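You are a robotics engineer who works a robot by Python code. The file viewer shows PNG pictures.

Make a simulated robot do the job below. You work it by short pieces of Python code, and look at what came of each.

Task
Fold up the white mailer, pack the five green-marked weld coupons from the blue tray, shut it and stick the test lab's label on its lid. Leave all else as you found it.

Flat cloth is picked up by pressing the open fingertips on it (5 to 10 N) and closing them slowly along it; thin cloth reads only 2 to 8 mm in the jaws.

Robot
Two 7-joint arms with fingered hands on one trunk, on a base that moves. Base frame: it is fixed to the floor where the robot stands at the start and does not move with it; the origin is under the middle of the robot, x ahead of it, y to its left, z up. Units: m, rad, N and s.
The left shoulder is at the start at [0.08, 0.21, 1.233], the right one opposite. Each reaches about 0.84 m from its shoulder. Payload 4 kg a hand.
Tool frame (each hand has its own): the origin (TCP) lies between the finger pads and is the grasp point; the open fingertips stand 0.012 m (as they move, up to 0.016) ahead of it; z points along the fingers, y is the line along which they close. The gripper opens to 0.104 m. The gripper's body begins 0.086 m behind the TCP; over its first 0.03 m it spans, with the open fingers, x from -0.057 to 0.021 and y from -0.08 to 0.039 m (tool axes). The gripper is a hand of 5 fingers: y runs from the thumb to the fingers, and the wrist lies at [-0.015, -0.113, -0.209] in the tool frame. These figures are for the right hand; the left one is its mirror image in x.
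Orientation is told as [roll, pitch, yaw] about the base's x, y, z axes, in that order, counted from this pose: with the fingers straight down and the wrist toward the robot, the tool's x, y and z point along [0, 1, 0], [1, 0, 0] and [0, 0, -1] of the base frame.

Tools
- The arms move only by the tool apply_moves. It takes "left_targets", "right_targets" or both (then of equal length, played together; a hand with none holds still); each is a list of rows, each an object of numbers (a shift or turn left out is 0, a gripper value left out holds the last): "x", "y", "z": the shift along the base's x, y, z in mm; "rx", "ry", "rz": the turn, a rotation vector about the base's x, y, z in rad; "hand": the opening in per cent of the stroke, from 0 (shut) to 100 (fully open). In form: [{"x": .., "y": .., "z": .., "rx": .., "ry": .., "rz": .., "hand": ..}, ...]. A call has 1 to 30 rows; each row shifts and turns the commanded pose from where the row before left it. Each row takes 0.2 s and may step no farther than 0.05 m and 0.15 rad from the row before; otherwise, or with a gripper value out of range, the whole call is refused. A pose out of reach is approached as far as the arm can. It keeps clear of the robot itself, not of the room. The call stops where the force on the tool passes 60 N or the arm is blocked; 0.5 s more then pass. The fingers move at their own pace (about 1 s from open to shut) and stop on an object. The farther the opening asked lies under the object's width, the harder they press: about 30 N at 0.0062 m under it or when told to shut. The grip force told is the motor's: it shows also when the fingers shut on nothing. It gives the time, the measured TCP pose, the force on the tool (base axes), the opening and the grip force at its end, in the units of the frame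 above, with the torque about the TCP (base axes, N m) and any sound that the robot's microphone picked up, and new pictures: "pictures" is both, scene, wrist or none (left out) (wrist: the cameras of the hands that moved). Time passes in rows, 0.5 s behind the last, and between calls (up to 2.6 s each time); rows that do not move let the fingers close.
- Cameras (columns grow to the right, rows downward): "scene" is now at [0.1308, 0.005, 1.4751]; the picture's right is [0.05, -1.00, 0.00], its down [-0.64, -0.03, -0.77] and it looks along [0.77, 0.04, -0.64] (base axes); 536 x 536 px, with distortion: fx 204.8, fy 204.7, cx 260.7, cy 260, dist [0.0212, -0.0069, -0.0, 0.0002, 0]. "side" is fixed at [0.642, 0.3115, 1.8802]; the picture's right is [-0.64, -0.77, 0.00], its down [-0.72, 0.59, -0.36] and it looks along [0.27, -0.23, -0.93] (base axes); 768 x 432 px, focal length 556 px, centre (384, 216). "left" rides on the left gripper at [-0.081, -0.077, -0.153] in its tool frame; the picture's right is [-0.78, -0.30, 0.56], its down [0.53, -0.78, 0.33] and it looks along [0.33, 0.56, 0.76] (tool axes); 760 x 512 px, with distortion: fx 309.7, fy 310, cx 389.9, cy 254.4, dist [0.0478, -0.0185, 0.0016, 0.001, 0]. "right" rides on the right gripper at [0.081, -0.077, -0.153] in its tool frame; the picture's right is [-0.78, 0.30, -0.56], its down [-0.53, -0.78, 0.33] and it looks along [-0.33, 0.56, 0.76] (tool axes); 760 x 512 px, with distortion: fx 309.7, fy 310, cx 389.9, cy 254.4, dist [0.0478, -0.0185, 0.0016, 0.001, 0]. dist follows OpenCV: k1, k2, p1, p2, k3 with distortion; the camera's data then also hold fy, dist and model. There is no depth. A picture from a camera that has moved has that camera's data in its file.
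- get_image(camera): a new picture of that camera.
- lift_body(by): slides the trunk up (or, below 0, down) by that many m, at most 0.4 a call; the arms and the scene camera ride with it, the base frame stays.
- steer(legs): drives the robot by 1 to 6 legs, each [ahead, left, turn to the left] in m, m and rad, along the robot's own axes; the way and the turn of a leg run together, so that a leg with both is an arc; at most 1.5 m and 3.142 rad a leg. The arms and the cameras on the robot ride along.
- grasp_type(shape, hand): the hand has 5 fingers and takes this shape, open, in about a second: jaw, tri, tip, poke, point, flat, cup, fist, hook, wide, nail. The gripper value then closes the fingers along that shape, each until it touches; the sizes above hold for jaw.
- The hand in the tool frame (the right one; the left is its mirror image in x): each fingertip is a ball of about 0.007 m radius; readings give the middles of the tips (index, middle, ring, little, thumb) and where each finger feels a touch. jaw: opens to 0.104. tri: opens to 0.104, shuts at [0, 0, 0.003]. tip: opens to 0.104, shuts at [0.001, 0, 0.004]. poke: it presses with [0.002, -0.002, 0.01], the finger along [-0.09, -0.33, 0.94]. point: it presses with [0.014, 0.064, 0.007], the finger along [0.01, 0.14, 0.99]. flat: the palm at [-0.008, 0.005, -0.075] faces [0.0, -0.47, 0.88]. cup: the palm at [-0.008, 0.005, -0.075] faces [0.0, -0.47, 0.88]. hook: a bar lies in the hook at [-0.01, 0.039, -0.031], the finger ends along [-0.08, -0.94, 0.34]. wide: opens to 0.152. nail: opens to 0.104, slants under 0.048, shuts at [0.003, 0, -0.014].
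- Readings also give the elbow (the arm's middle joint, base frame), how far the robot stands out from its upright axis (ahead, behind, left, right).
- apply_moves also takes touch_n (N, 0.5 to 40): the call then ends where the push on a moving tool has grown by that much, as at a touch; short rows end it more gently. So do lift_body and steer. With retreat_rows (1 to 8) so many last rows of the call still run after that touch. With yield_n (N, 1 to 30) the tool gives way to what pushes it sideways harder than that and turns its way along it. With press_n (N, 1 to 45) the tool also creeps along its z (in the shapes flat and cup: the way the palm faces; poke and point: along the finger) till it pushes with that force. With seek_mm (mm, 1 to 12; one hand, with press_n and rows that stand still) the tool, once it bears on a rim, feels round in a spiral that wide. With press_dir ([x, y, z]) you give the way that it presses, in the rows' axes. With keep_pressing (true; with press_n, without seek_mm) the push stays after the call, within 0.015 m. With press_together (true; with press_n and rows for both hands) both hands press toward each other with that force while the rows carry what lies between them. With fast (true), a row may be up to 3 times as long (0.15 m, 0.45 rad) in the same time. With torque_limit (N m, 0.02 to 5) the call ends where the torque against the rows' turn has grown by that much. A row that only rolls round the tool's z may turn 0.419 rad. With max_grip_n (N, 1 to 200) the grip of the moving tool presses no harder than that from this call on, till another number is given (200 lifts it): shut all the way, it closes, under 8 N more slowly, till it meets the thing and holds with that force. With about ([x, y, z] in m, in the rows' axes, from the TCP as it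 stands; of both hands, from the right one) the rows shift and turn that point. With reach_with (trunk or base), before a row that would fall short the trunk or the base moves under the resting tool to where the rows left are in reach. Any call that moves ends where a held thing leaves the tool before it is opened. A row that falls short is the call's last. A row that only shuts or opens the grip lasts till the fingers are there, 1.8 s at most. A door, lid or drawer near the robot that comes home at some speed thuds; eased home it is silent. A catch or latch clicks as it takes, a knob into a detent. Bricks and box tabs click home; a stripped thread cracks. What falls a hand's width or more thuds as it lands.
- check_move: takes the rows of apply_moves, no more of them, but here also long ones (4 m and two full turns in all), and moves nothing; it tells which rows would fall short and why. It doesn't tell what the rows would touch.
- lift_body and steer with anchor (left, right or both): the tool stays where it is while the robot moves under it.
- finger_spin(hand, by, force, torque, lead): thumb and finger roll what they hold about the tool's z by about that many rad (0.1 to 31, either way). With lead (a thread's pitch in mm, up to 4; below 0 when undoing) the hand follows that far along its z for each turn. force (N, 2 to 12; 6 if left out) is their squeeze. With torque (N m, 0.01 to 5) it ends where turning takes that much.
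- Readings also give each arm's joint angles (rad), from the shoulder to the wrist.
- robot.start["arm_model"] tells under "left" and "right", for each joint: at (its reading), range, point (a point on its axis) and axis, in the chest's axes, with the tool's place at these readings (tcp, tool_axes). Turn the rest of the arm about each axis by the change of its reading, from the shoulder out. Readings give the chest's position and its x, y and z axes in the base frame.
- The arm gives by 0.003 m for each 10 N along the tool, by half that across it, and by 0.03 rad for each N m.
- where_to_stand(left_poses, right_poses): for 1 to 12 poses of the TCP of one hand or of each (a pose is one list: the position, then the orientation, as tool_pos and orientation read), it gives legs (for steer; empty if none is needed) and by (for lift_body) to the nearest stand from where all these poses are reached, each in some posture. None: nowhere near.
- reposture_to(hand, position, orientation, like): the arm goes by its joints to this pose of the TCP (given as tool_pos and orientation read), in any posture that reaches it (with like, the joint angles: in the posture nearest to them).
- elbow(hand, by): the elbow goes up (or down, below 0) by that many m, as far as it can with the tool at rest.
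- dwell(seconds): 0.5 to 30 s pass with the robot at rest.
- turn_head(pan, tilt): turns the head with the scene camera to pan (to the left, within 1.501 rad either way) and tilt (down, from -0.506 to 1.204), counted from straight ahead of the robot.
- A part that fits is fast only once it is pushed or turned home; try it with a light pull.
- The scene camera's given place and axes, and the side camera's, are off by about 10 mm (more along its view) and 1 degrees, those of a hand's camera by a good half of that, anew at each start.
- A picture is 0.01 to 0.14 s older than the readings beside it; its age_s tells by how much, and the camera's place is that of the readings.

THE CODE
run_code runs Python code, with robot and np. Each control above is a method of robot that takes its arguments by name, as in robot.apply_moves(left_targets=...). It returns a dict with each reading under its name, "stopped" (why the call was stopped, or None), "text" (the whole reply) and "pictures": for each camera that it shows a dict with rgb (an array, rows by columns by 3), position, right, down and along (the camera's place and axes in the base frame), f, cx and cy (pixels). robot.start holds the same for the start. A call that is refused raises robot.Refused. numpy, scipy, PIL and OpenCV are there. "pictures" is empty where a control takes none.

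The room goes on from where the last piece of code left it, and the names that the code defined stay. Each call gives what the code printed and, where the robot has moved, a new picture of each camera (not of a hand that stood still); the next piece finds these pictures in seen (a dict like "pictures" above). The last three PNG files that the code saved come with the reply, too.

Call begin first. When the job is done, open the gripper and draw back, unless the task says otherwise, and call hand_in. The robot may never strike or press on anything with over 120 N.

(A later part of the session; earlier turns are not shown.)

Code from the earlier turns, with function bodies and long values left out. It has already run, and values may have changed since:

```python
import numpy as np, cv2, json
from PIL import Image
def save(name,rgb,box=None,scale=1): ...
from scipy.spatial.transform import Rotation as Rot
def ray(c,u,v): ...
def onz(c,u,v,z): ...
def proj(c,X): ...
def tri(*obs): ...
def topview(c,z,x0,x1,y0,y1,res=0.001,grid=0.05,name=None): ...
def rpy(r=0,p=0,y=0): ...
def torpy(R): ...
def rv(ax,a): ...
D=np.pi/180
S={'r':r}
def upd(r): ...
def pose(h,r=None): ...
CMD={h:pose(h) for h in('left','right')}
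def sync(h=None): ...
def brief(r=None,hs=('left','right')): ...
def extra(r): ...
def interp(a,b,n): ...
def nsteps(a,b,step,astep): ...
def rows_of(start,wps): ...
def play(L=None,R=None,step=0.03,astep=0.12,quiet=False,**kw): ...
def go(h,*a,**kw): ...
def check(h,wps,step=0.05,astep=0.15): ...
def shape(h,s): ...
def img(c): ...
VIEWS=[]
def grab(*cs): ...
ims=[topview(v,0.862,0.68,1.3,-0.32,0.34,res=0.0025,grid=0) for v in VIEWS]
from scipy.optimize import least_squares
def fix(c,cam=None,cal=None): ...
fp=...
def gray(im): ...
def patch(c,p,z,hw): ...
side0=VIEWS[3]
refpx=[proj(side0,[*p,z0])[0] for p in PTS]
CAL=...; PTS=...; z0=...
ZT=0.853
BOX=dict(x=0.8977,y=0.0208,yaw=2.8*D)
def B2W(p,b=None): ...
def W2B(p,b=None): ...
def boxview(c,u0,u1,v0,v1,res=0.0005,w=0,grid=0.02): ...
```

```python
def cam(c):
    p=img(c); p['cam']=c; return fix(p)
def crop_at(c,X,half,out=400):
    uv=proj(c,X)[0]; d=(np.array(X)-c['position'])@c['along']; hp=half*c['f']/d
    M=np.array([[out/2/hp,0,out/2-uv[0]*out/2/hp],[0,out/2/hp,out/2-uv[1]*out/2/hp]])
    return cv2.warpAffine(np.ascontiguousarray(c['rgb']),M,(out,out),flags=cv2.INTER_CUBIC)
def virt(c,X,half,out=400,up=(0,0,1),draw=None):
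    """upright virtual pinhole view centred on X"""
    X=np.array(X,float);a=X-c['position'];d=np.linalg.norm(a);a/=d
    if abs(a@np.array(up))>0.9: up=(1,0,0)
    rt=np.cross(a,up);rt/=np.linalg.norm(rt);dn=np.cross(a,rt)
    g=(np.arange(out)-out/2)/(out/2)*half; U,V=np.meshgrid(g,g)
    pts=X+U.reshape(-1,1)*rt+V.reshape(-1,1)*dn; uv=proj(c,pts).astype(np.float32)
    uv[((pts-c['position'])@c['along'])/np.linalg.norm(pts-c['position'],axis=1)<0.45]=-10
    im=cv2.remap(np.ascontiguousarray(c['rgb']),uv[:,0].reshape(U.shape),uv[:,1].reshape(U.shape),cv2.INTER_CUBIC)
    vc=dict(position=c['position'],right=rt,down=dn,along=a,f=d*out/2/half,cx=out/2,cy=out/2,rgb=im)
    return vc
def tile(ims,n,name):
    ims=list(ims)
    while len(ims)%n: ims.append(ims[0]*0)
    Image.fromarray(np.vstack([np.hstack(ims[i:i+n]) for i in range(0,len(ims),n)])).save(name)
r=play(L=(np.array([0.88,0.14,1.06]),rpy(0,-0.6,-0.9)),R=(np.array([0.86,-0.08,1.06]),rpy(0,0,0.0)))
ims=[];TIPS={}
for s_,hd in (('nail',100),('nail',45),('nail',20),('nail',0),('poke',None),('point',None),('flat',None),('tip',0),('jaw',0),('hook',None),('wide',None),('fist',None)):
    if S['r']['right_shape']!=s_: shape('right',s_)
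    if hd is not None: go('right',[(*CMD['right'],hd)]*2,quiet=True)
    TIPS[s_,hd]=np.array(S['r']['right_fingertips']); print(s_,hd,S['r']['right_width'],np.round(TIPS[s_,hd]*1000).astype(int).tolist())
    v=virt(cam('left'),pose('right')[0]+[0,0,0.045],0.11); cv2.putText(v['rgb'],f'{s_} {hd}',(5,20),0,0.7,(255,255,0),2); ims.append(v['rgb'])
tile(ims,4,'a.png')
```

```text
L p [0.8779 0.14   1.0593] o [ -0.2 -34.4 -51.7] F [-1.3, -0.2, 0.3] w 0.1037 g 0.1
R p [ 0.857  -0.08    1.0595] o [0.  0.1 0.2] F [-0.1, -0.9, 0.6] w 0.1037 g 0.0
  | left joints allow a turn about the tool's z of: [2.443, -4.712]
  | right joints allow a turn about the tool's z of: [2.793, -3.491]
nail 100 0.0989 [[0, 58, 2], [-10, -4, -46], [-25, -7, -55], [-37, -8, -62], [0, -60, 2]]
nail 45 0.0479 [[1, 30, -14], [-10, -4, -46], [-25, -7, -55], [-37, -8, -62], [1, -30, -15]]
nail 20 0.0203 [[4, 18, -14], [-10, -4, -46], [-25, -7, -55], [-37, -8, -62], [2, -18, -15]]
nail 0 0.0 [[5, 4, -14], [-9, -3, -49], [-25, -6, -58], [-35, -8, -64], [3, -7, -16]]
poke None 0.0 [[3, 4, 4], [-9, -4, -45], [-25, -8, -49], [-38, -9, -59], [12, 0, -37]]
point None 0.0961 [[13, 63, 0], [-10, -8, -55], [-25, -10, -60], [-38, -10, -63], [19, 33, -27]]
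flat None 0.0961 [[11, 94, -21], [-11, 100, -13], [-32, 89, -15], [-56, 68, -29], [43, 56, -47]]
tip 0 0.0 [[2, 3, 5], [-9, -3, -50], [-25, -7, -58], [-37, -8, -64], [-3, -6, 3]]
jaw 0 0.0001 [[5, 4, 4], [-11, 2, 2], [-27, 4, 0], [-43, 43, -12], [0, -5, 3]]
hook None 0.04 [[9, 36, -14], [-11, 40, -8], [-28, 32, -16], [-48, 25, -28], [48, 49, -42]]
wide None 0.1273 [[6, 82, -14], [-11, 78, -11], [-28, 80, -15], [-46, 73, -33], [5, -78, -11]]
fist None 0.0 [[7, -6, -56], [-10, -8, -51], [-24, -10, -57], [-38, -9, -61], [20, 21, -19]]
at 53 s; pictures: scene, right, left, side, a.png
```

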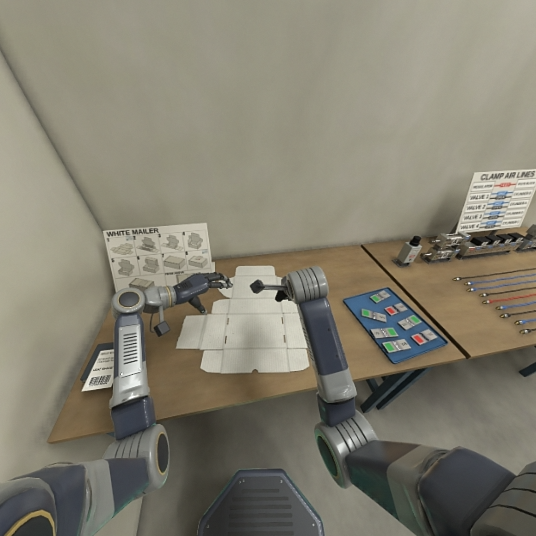

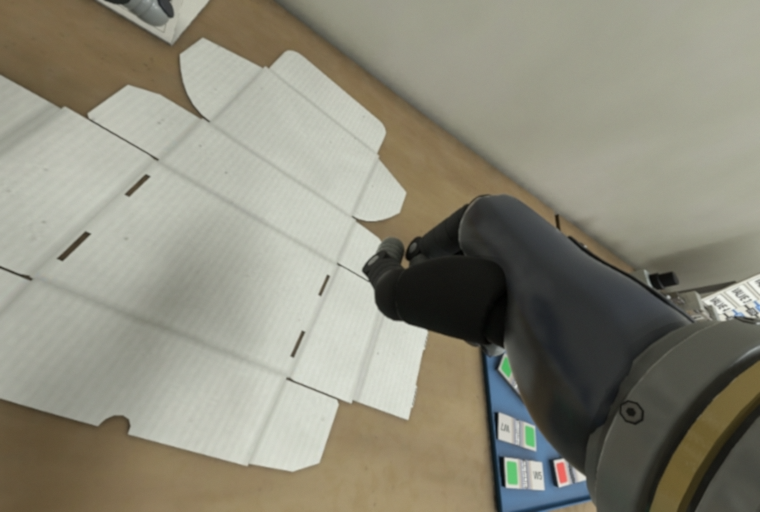

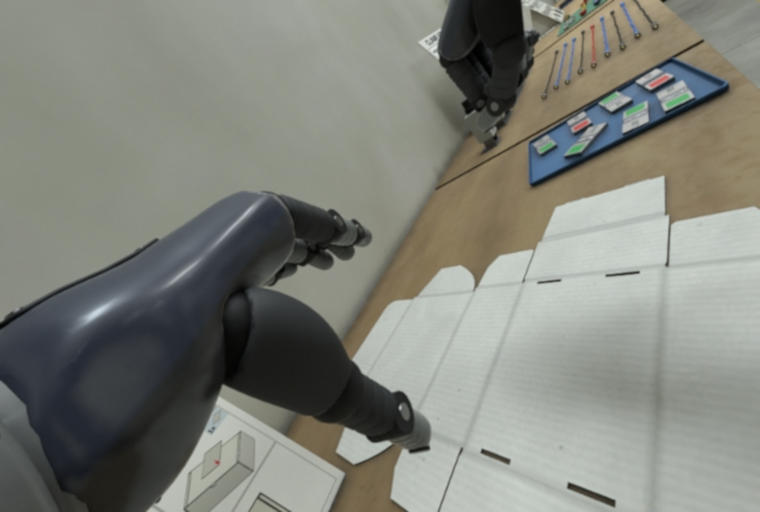

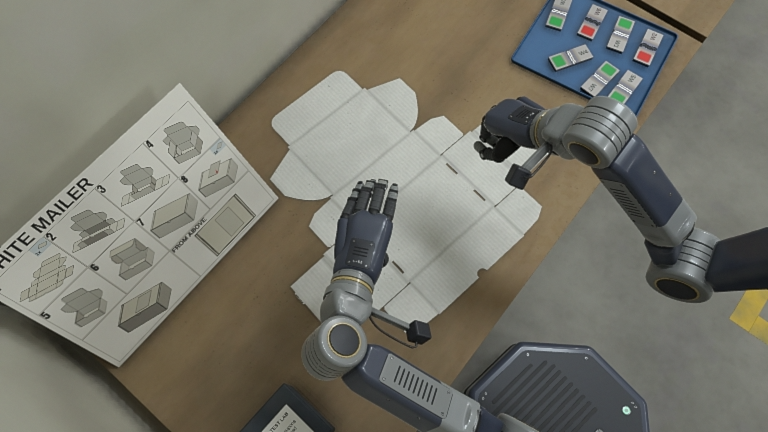

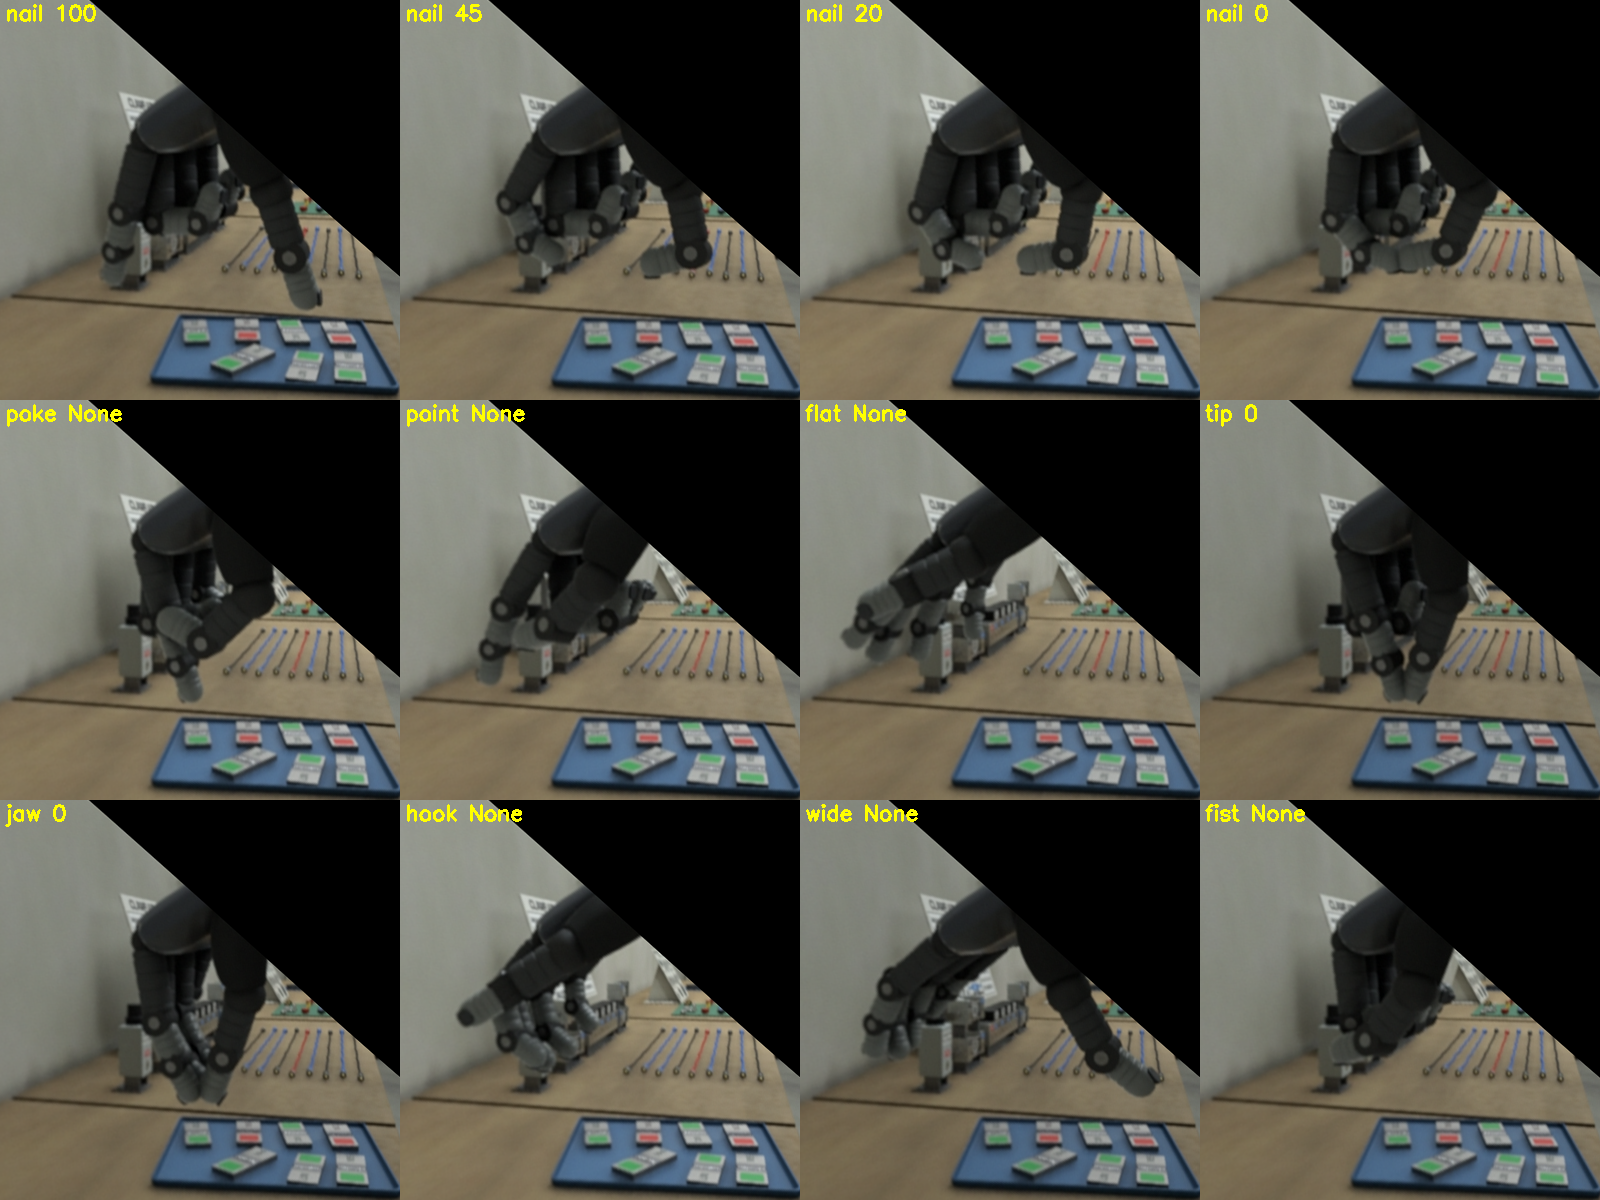

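```python
shape('right','nail')
r=play(L=[(np.array([0.92,0.14,1.03]),rpy(0,-0.8,-0.1)),(np.array([0.945,0.10,0.98]),rpy(0,-0.8,0))],R=[(np.array([0.86,-0.10,1.04]),rpy(0,0,62*D),45),(np.array([0.90,-0.05,1.0]),rpy(0,0,62*D),45)])
ims=[]
for hd in (100,80,70,60,45,10):
    go('right',[(*CMD['right'],hd)]*2,quiet=True)
    T=np.array(S['r']['right_fingertips']); print(hd,S['r']['right_width'],np.round(T[[0,4]]*1000).astype(int).tolist())
    p,R_=pose('right'); v=virt(cam('left'),p+[0,0,0.02],0.075,out=520)
    for t in T[[0,4]]: cv2.circle(v['rgb'],tuple(proj(v,p+R_@t)[0].astype(int)),2,(255,0,0),-1)
    im=(255*(v['rgb']/255.)**0.6).astype(np.uint8)
    cv2.putText(im,f'{hd}',(5,20),0,0.7,(255,255,0),2); ims.append(im)
tile(ims,3,'a.png')
```

```text
L p [0.943  0.1006 0.9808] o [  0.3 -45.4  -0.3] F [-0.5, -0.3, -0.6] w 0.1037 g 0.0
R p [ 0.8967 -0.051   1.0016] o [-0.1  0.1 62. ] F [0.0, 0.8, 0.0] w 0.0463 g 0.0
  | left joints allow a turn about the tool's z of: [0.0, -5.061]
  | right joints allow a turn about the tool's z of: [3.142, -1.396]
100 0.0977 [[0, 58, 2], [1, -59, 2]]
80 0.0824 [[0, 48, 4], [0, -49, 3]]
70 0.0715 [[0, 43, 4], [0, -43, 3]]
60 0.0637 [[0, 31, -2], [0, -35, -1]]
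45 0.0455 [[1, 30, -14], [1, -30, -15]]
10 0.0097 [[3, 12, -13], [2, -13, -15]]
at 69 s; pictures: scene, right, left, side, a.png
```

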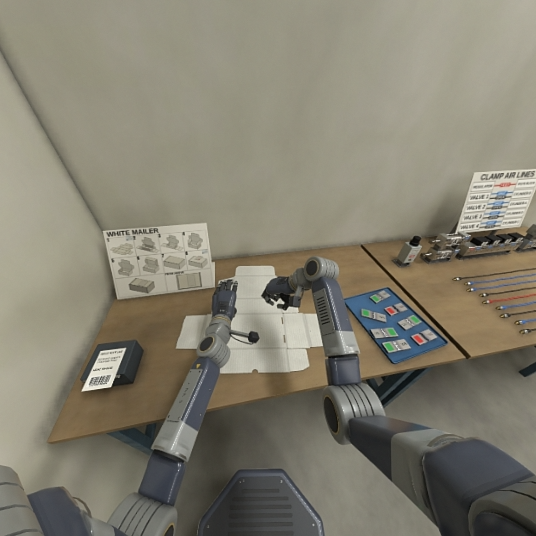

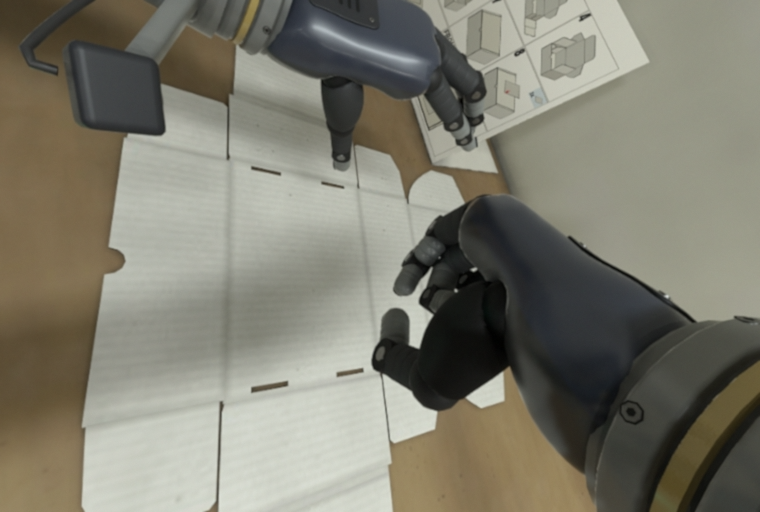

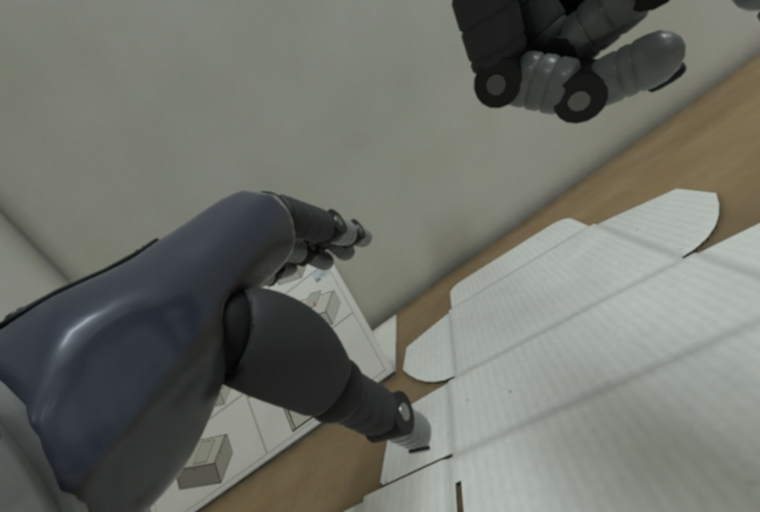

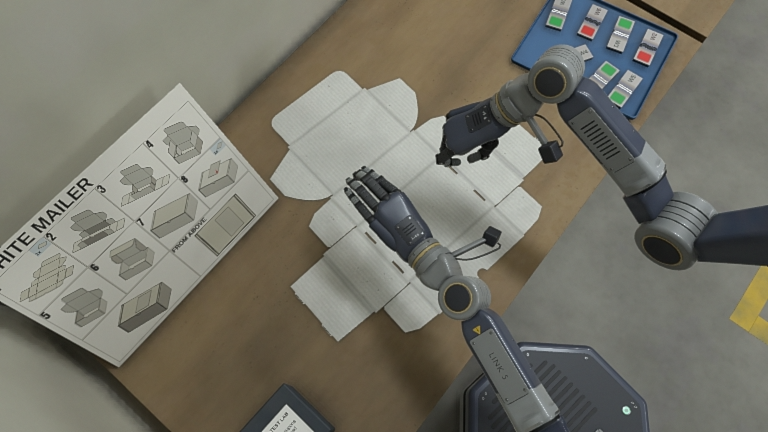

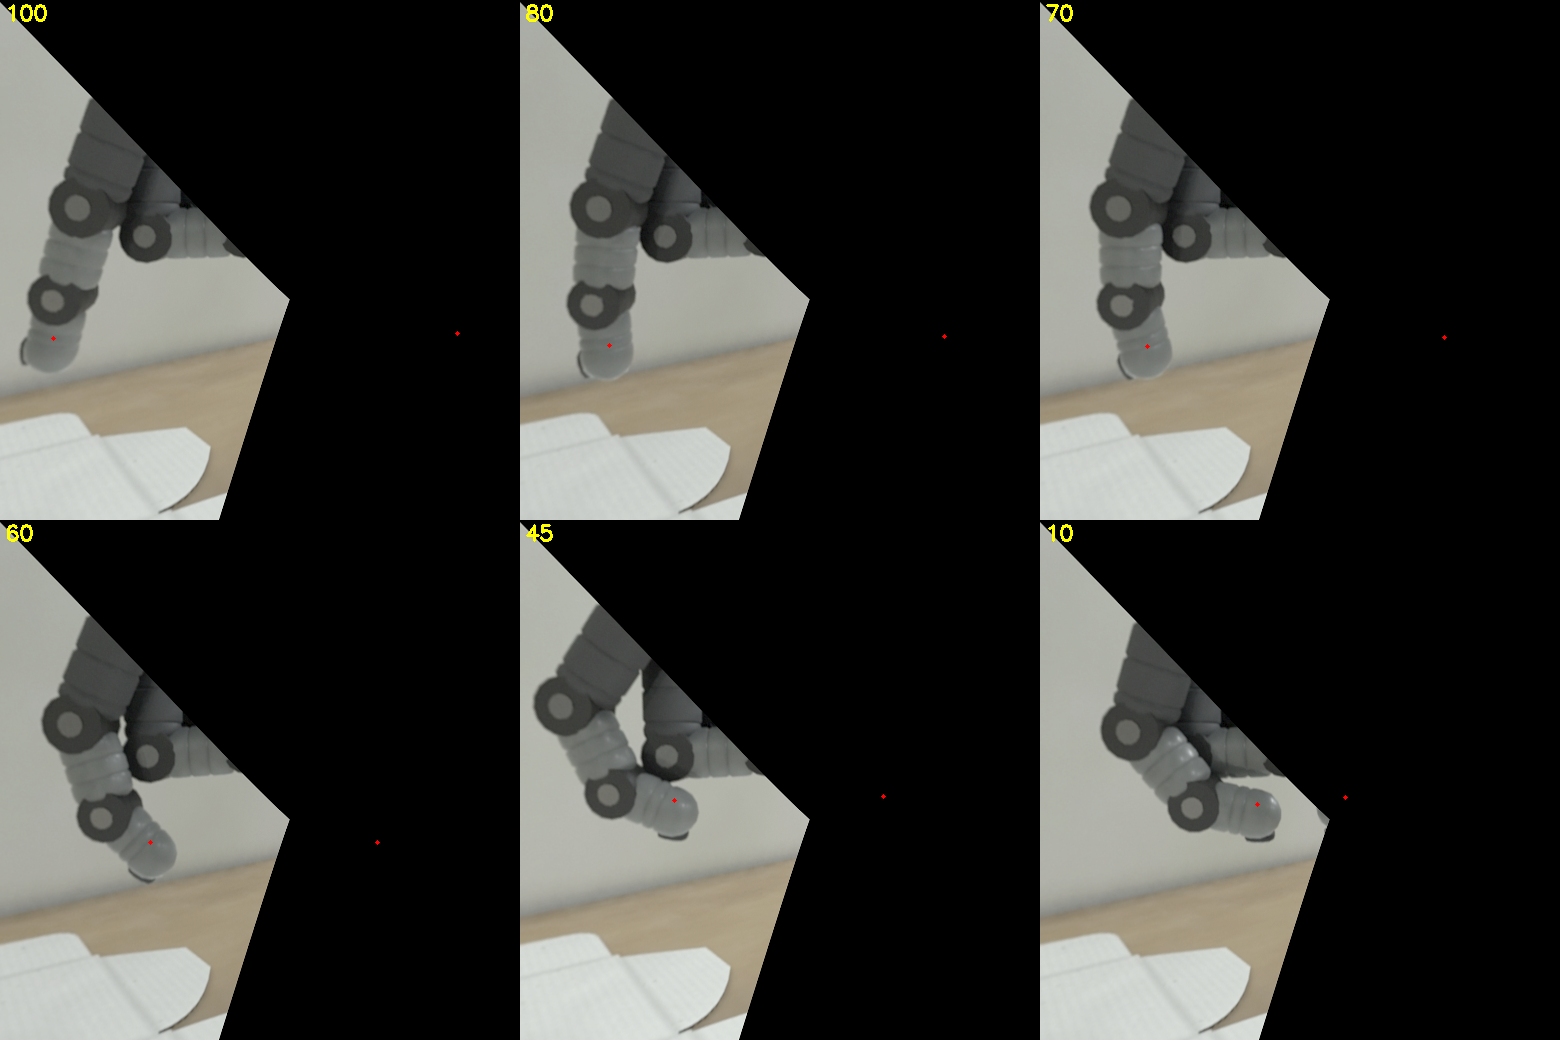

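```python
def RB(b=None): return rv([0,0,1],(b or BOX)['yaw'])
def ori(yaw=0,pitch=0,roll=0): return RB()@rpy(roll*D,pitch*D,yaw*D)
def bw(u,v,w): return B2W(np.array([u,v,w])/1000.)
def wb(p): return W2B(p)*1000
# panels: name:(parent,hinge point,axis,polygon) in flat mm coordinates
PAN={'base':(None,None,None,[(-74.5,-117),(74.5,-117),(74.5,117),(-74.5,117)]),
'F':('base',(-74.5,0),(0,1,0),[(-74.5,-113.5),(-156.5,-113.5),(-156.5,-11),(-146,0),(-156.5,11),(-156.5,113.5),(-74.5,113.5)]),
'B':('base',(74.5,0),(0,-1,0),[(74.5,-113.5),(156.5,-113.5),(156.5,113.5),(74.5,113.5)]),
'lid':('B',(156.5,0),(0,-1,0),[(156.5,-105),(301.5,-105),(301.5,105),(156.5,105)]),
'T':('lid',(301.5,0),(0,-1,0),[(301.5,-101),(360,-101),(373,-95),(378,-82),(378,82),(373,95),(360,101),(301.5,101)])}
for n_,s_ in(('L',1),('R',-1)):
    ax=(s_,0,0)
    PAN['eF'+n_]=('F',(0,113.5*s_),ax,[(u,v*s_) for u,v in[(-77,113.5),(-77,184),(-138,184),(-151,159),(-154,113.5)]])
    PAN['eB'+n_]=('B',(0,113.5*s_),ax,[(u,v*s_) for u,v in[(77,113.5),(77,184),(138,184),(151,159),(154,113.5)]])
    PAN['o'+n_]=('base',(0,117*s_),ax,[(u,v*s_) for u,v in[(-76,117),(-76,199.5),(76,199.5),(76,117)]])
    PAN['s'+n_]=('o'+n_,(0,199.5*s_),ax,[(u,v*s_) for u,v in[(-72,199.5),(-72,206.5),(72,206.5),(72,199.5)]])
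    PAN['i'+n_]=('s'+n_,(0,206.5*s_),ax,[(u,v*s_) for u,v in[(-72,206.5),(-69,286),(69,286),(72,206.5)]])
    PAN['w'+n_]=('lid',(0,105*s_),ax,[(u,v*s_) for u,v in[(159,105),(163,122),(175,142),(195,162),(220,178),(270,178),(296,105)]])
ANG={k:0. for k in PAN}
def PT(n,A=None):
    A=A or ANG; par,h,ax,_=PAN[n]
    if par is None: return np.eye(3),np.zeros(3)
    Rp,tp=PT(par,A); Rl=rv(ax,A[n]*D); h=np.array([*h,0.]); return Rp@Rl,Rp@(h-Rl@h)+tp
def pp(n,u,v,w=0,A=None):
    Rm,t=PT(n,{**ANG,**(A or {})}); return Rm@np.array([u,v,w],float)+t
def poly(n,A=None,b=None):
    Rm,t=PT(n,{**ANG,**(A or {})}); P_=np.c_[np.array(PAN[n][3],float),np.zeros(len(PAN[n][3]))]; return B2W((P_@Rm.T+t)/1000,b)
def overlay(c,A=None,col=(255,0,0),b=None,names=None):
    im=np.ascontiguousarray(c['rgb']).copy()
    for n in names or PAN:
        Q=poly(n,A,b); Q=np.concatenate([np.linspace(Q[i],Q[(i+1)%len(Q)],12) for i in range(len(Q))])
        ok=((Q-c['position'])@c['along'])/np.linalg.norm(Q-c['position'],axis=1)>0.45
        uv=proj(c,Q)
        for i in range(len(Q)-1):
            if ok[i] and ok[i+1]: cv2.line(im,tuple((uv[i]*16).astype(int).tolist()),tuple((uv[i+1]*16).astype(int).tolist()),col,1,cv2.LINE_AA,4)
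    return im
def look(cams=('left','right','side','scene'),at=(0,0,40),half=200,out=520,ov=True,name='a.png',n=None):
    ims=[]
    for c in cams:
        C[c]=cam(c); v=virt(C[c],bw(*at),half/1000,out); ims.append(overlay(v) if ov else v['rgb']); V[c]=v
    tile(ims,n or (2 if len(ims)==4 else len(ims)),name)
C={};V={}
def tipw(h,i,r=None):
    r=r or S['r']; p,R_=pose(h,r); return p+R_@np.array(r[h+'_fingertips'][i])
def at(off,R_,X,hd=None):
    """pose that puts tool point off (mm) at box point X (mm)"""
    return (bw(*X)-R_@(np.array(off,float)/1000),R_,hd)
def still(h,n=4,**kw): return go(h,[CMD[h]]*n,**kw)
def fmean(t=1.0):
    r=upd(robot.dwell(seconds=t)); return {h:np.round(RB().T@np.array(r[h+'_contact_force']),2) for h in('left','right')}
r=play(L=(np.array([0.90,0.20,1.03]),rpy(0,-0.4,-0.5),0),R=(np.array([0.78,-0.10,1.0]),rpy(0,0,0.2),45),quiet=True)
go('left',at((0,0,11),ori(-70,0),(30,70,15),0))
print(fmean())
r=go('left',at((0,0,11),ori(-70,0),(30,70,-8)),touch_n=2,step=0.004)
print(r['text']); print([wb(tipw('left',i)) for i in range(5)])
look()
```

```text
L p [0.9236 0.0918 0.878 ] o [  0.    0.2 -67.6] F [-0.8, 0.7, 0.5] w 0.0 g 29.5
  | left joints allow a turn about the tool's z of: [0.524, -2.618]
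{'left': array([0.11, 0.19, 0.  ]), 'right': array([0.61, 0.17, 0.2 ])}
STOP: stopped in row 5 (left hand): the force on the tool changed by as much as was asked; the commanded pose now lies on the row's line, as far along as the tool got
L p [0.9227 0.0919 0.8653] o [  0.    0.2 -67.5] F [-0.1, -0.1, -0.2] w 0.0 g 29.9
  | left joints allow a turn about the tool's z of: [0.349, -2.618]
  | stopped in row 5 (left hand): the force on the tool changed by as much as was asked; the commanded pose now lies on the row's line, as far along as the tool got
t: 76.4
left_tool_pos: [0.9227, 0.0919, 0.8653]
left_orientation: [0.0, 0.003, -1.178]
left_contact_force: [-0.1, -0.1, -0.2]
left_wrist_torque: [0.02, 0.02, 0.0]
left_width: 0.0
left_grasp_force: 29.9
left_shape: jaw
left_fingertips: [[-0.0072, 0.0032, 0.0036], [0.0127, 0.0009, 0.0028], [0.0272, 0.0034, 0.0007], [0.042, 0.0053, -0.0122], [0.0019, 0.0031, -0.0012]]
left_joint angles: [0.049, 0.747, -0.175, 0.684, 0.747, -1.206, -1.321]
left_elbow: [0.5911, 0.207, 1.0982]
right_tool_pos: [0.7794, -0.0991, 1.0002]
right_orientation: [0.0, -0.003, 0.201]
right_contact_force: [-0.7, -0.3, 0.6]
right_wrist_torque: [0.03, 0.0, -0.01]
right_width: 0.0475
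right_grasp_force: 0.0
right_shape: nail
right_fingertips: [[0.0007, 0.0305, -0.0139], [-0.0085, -0.0044, -0.0473], [-0.0257, -0.007, -0.0551], [-0.0357, -0.0075, -0.0613], [-0.0005, -0.0316, -0.0139]]
right_joint angles: [-0.4, 0.127, 0.089, 2.005, -0.099, -1.485, 0.12]
right_elbow: [0.4351, -0.2191, 1.0335]
left joints allow a turn about the tool's z of: [0.349, -2.618]
trunk travel left (down, up): [-0.708, 0.132]
robot x, y, heading: [0.334, -0.0253, 0.042]
stands out: [0.662, 0.27, 0.278, 0.294]
chest position: [0.3363, -0.0224, 1.3324]
chest axes: [[0.9991, 0.0414, -0.0027], [-0.0414, 0.9991, -0.0002], [0.0027, 0.0003, 1.0]]
head pan, tilt: [0.002, 0.702]
stopped in row 5 (left hand): the force on the tool changed by as much as was asked; the commanded pose now lies on the row's line, as far along as the tool got
[array([22.7404, 64.3637,  8.6904]), array([40.7003, 73.2368,  9.4973]), array([55.1962, 75.7665, 11.5898]), array([69.7832, 78.9317, 24.484 ]), array([31.2786, 67.5127, 13.4907])]
at 77 s; pictures: scene, right, left, side, a.png
```

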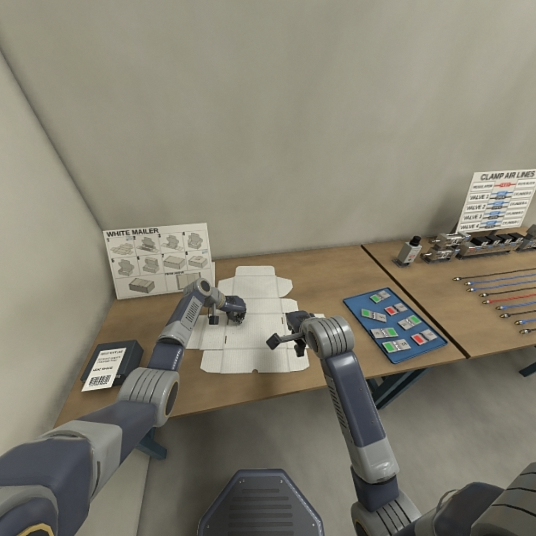

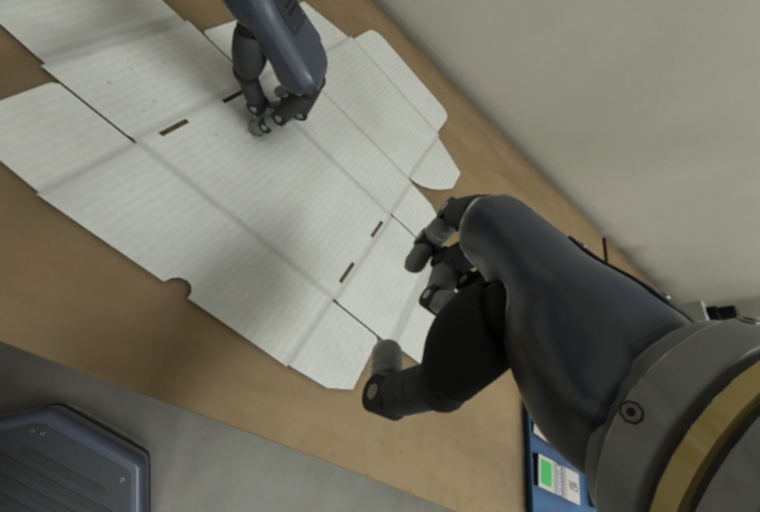

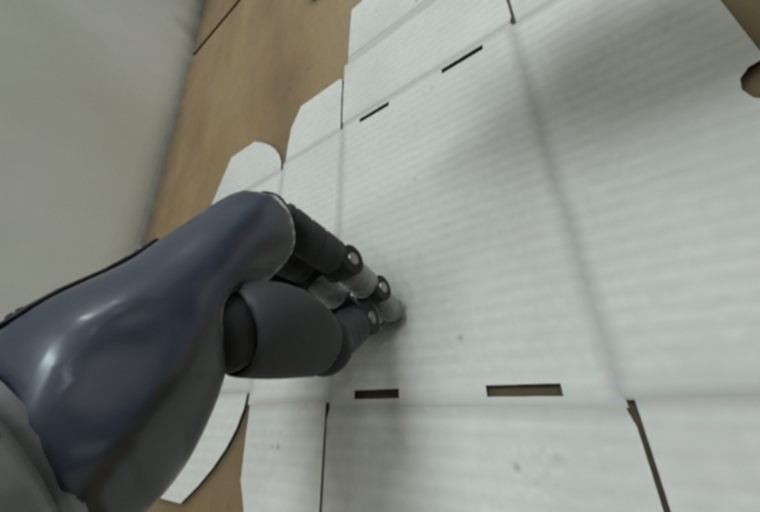

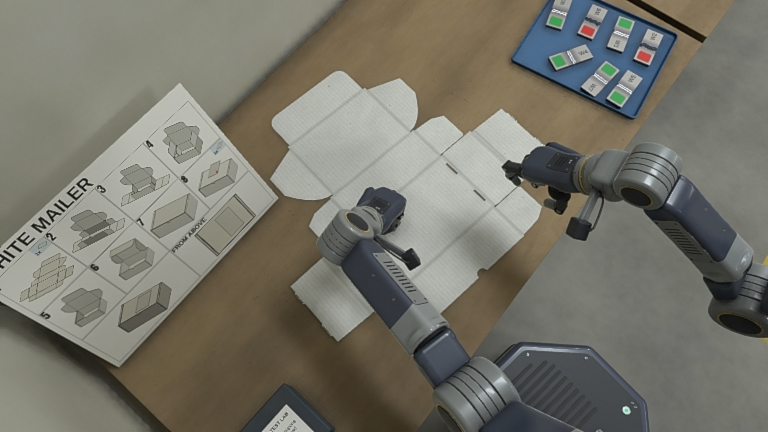

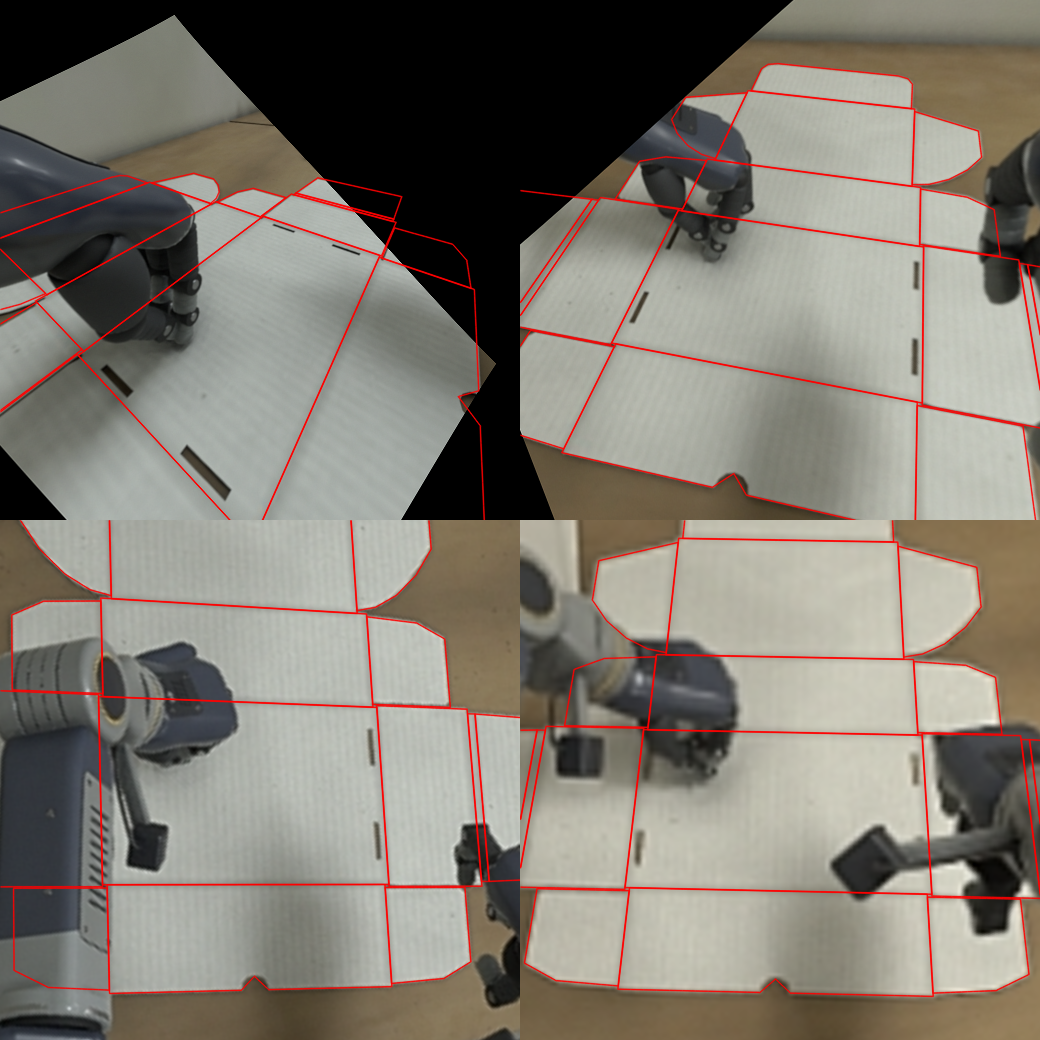

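```python
still('left',3,press_n=8,keep_pressing=True)
TH=(0.5,-30.5,-14.5)
Rn=ori(0,-5)
go('right',at(TH,Rn,(-178,-55,25),45))
r=go('right',at(TH,Rn,(-178,-55,0)),touch_n=1.5,step=0.003)
print(wb(tipw('right',4)),wb(tipw('right',0)))
still('right',3,press_n=2.5)
print(wb(tipw('right',4)),wb(tipw('right',0)),fmean())
look(('left','right'),at=(-160,-55,10),half=55,out=600,ov=False)
```

```text
L p [0.9254 0.0911 0.8634] o [  0.1   0.  -67.5] F [0.2, -2.3, 7.0] w 0.0 g 30.4
  | left_mean force: [-0.06, -0.62, 5.23]
  | left_still pressing with: 8
  | right_mean force: [0.04, -0.02, -0.07]
  | left joints allow a turn about the tool's z of: [0.349, -2.618]
R p [ 0.7526 -0.0426  0.8679] o [-0.1 -5.3  2.9] F [-1.1, -0.6, 1.3] w 0.0475 g 0.0
  | left_still pressing with: 8
  | right joints allow a turn about the tool's z of: [2.793, -3.84]
STOP: stopped in row 9 (right hand): the force on the tool changed by as much as was asked; the commanded pose now lies on the row's line, as far along as the tool got
R p [ 0.7516 -0.0425  0.8467] o [-0.1 -5.3  2.9] F [0.2, -0.7, 0.9] w 0.0463 g 0.0
  | left_still pressing with: 8
  | right_touch: [-, -, -, -, [-0.0018, -0.0322, -0.0075]]
  | right joints allow a turn about the tool's z of: [2.618, -3.665]
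  | stopped in row 9 (right hand): the force on the tool changed by as much as was asked; the commanded pose now lies on the row's line, as far along as the tool got
[-181.1139  -54.5095    5.067 ] [-119.9412  -55.3407   10.3716]
R p [ 0.7518 -0.0426  0.8467] o [-0.1 -5.2  3. ] F [-0.4, -1.5, 3.2] w 0.0464 g 0.1
  | left_mean force: [-0.59, -1.96, 7.37]
  | left_still pressing with: 8
  | right_mean force: [-0.27, -0.39, 2.14]
  | right_touch: [-, -, -, -, [-0.0021, -0.0297, -0.0056]]
  | right joints allow a turn about the tool's z of: [2.618, -3.665]
[-180.8993  -54.6832    5.1312] [-119.7146  -55.3921   10.3135] {'left': array([-1.07, -1.45,  6.8 ]), 'right': array([ 0.07, -0.7 ,  3.3 ])}
at 84 s; pictures: scene, right, side, a.png
```

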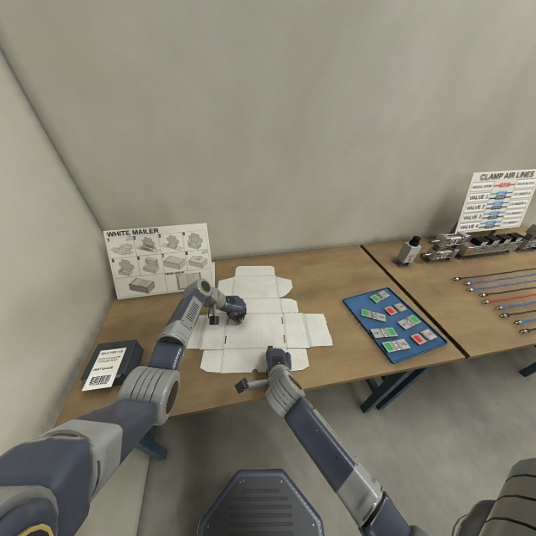

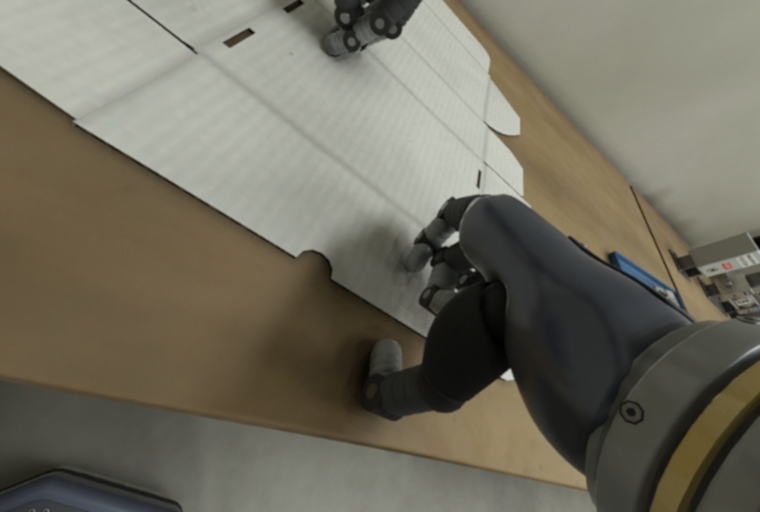

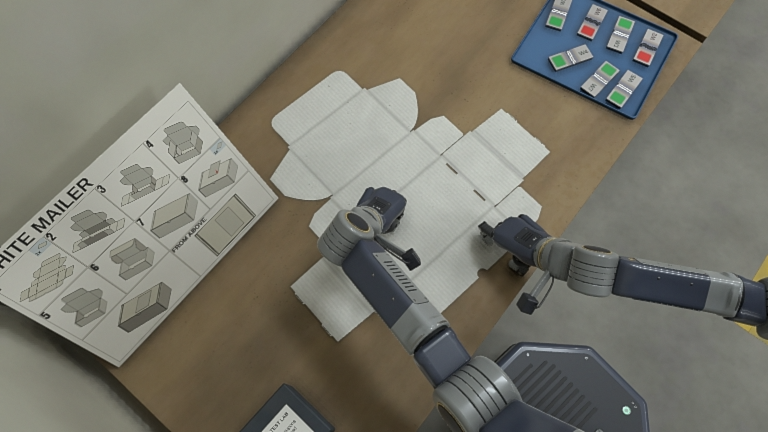

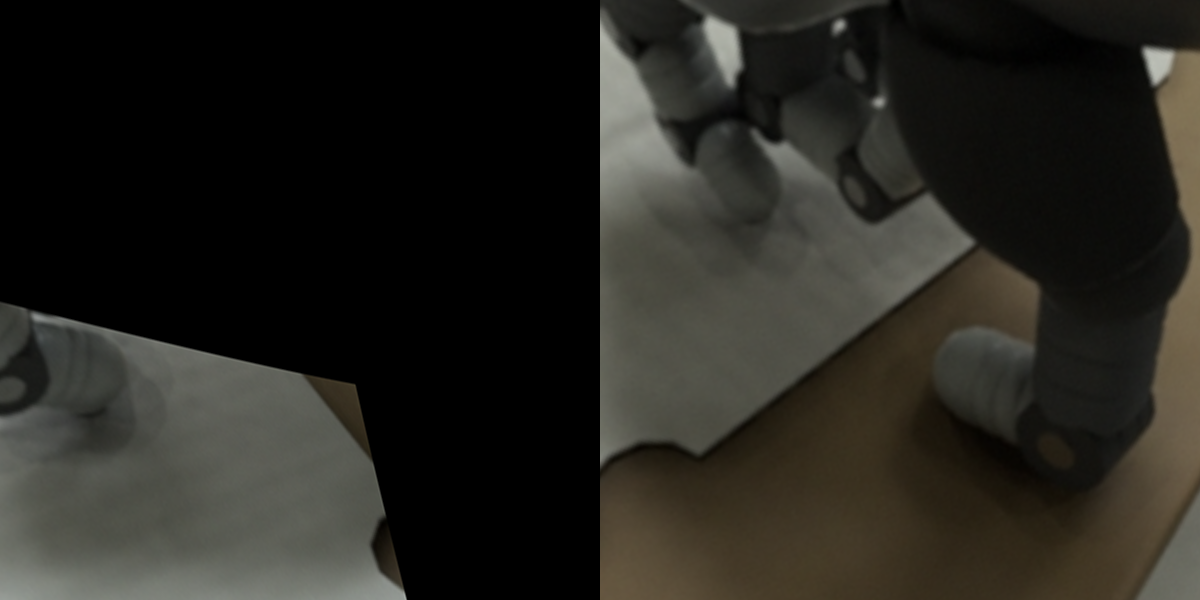

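```python
def rel(h,du=0,dv=0,dw=0,hd=None,**kw):
    p,R_=CMD[h]; return go(h,(p+RB()@np.array([du,dv,dw])/1000,R_,hd),**kw)
def touch(h): 
    return S['r'].get(h+'_touch')
def st(h,i=4):
    f=fmean(0.6); print(np.round(wb(tipw(h,i)),1),'F',f[h],'other',f['left' if h=='right' else 'right'],touch(h))
rel('right',15,press_n=2.5,step=0.003,quiet=True); st('right')
for k in range(5):
    rel('right',2,press_n=2.5,step=0.002,quiet=True); st('right')
look(('left','right'),at=(-160,-55,10),half=55,out=600,ov=False)
```

```text
[-165.5  -53.4    5.2] F [0.86 1.26 0.9 ] other [-1.61 -2.12  7.3 ] [None, None, None, None, [-0.0017, -0.0295, -0.0059]]
[-165.2  -54.6    4. ] F [-0.41 -0.28  3.3 ] other [-0.38 -1.68  8.1 ] [None, None, None, None, [-0.0023, -0.0304, -0.0053]]
[-162.4  -56.2    3.6] F [-1.07  0.55  3.1 ] other [-0.78 -1.66  7.9 ] [None, None, None, None, [-0.0017, -0.0294, -0.0072]]
[-161.1  -54.     4.8] F [-3.07 -1.35  4.4 ] other [-0.56 -1.27  8.1 ] [None, None, None, None, [-0.0022, -0.0289, -0.0069]]
[-158.9  -54.7    6.1] F [-2.94 -0.66  2.4 ] other [ 0.76 -0.84  8.5 ] [None, None, None, None, [-0.0012, -0.027, -0.0072]]
[-157.9  -54.8    3.9] F [-5.05 -0.85  2.1 ] other [ 1.79 -0.19  8.  ] [None, None, None, None, [-0.0009, -0.0264, -0.0067]]
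at 92 s; pictures: scene, right, side, a.png
```

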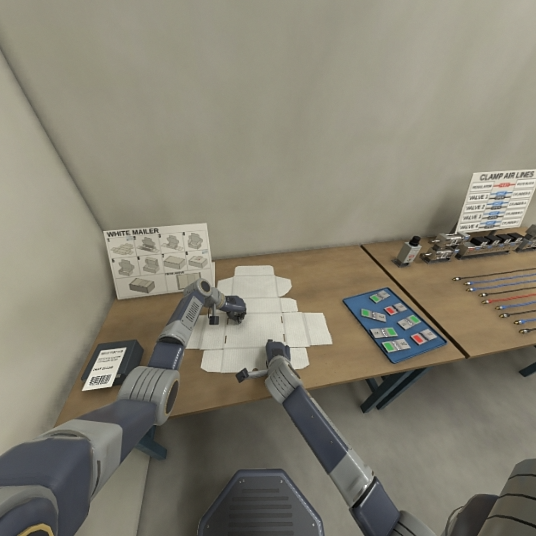

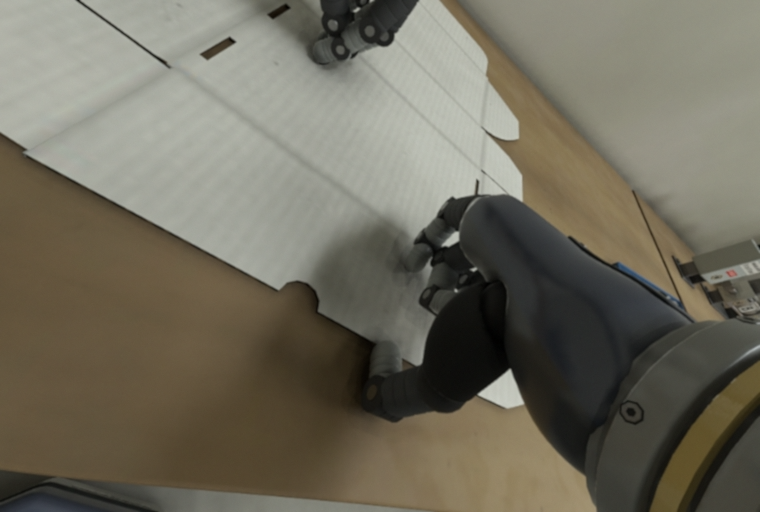

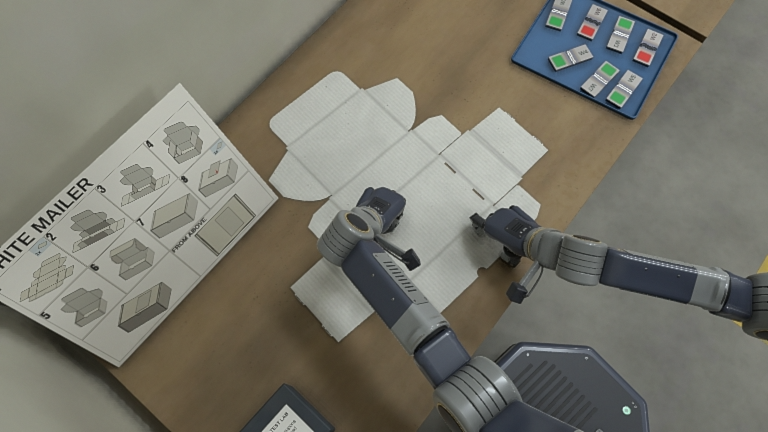

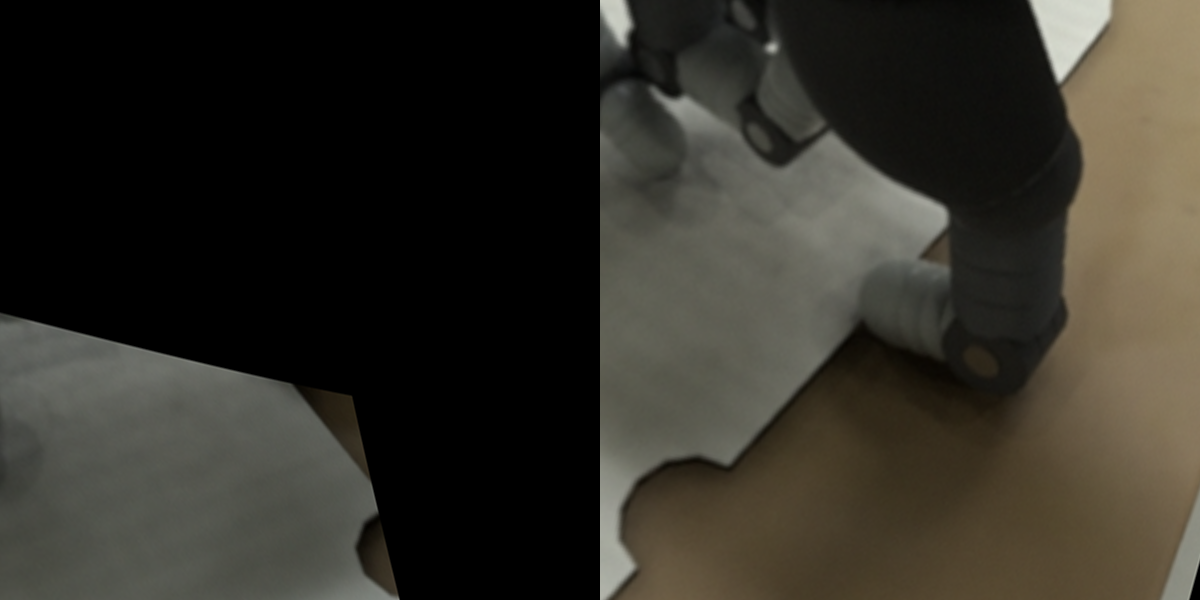

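```python
for k in range(3):
    rel('right',0.7+0.5*k,0,4,step=0.002,quiet=True); st('right')
look(('left','right'),at=(-140,-30,10),half=100,out=600,ov=True)
```

```text
[-155.8  -55.9    9.1] F [-3.16 -1.15 -0.9 ] other [1.55 0.93 8.1 ] [None, None, None, None, [-0.0023, -0.0265, -0.0058]]
[-155.1  -55.7   12.5] F [-2.73 -0.47 -0.9 ] other [ 2.39 -0.32  8.  ] [None, None, None, None, [-0.0032, -0.0265, -0.0053]]
[-152.4  -54.6   15.7] F [-1.35  1.07 -0.1 ] other [ 2.29 -0.21  9.3 ] None
at 97 s; pictures: scene, right, side, a.png
```

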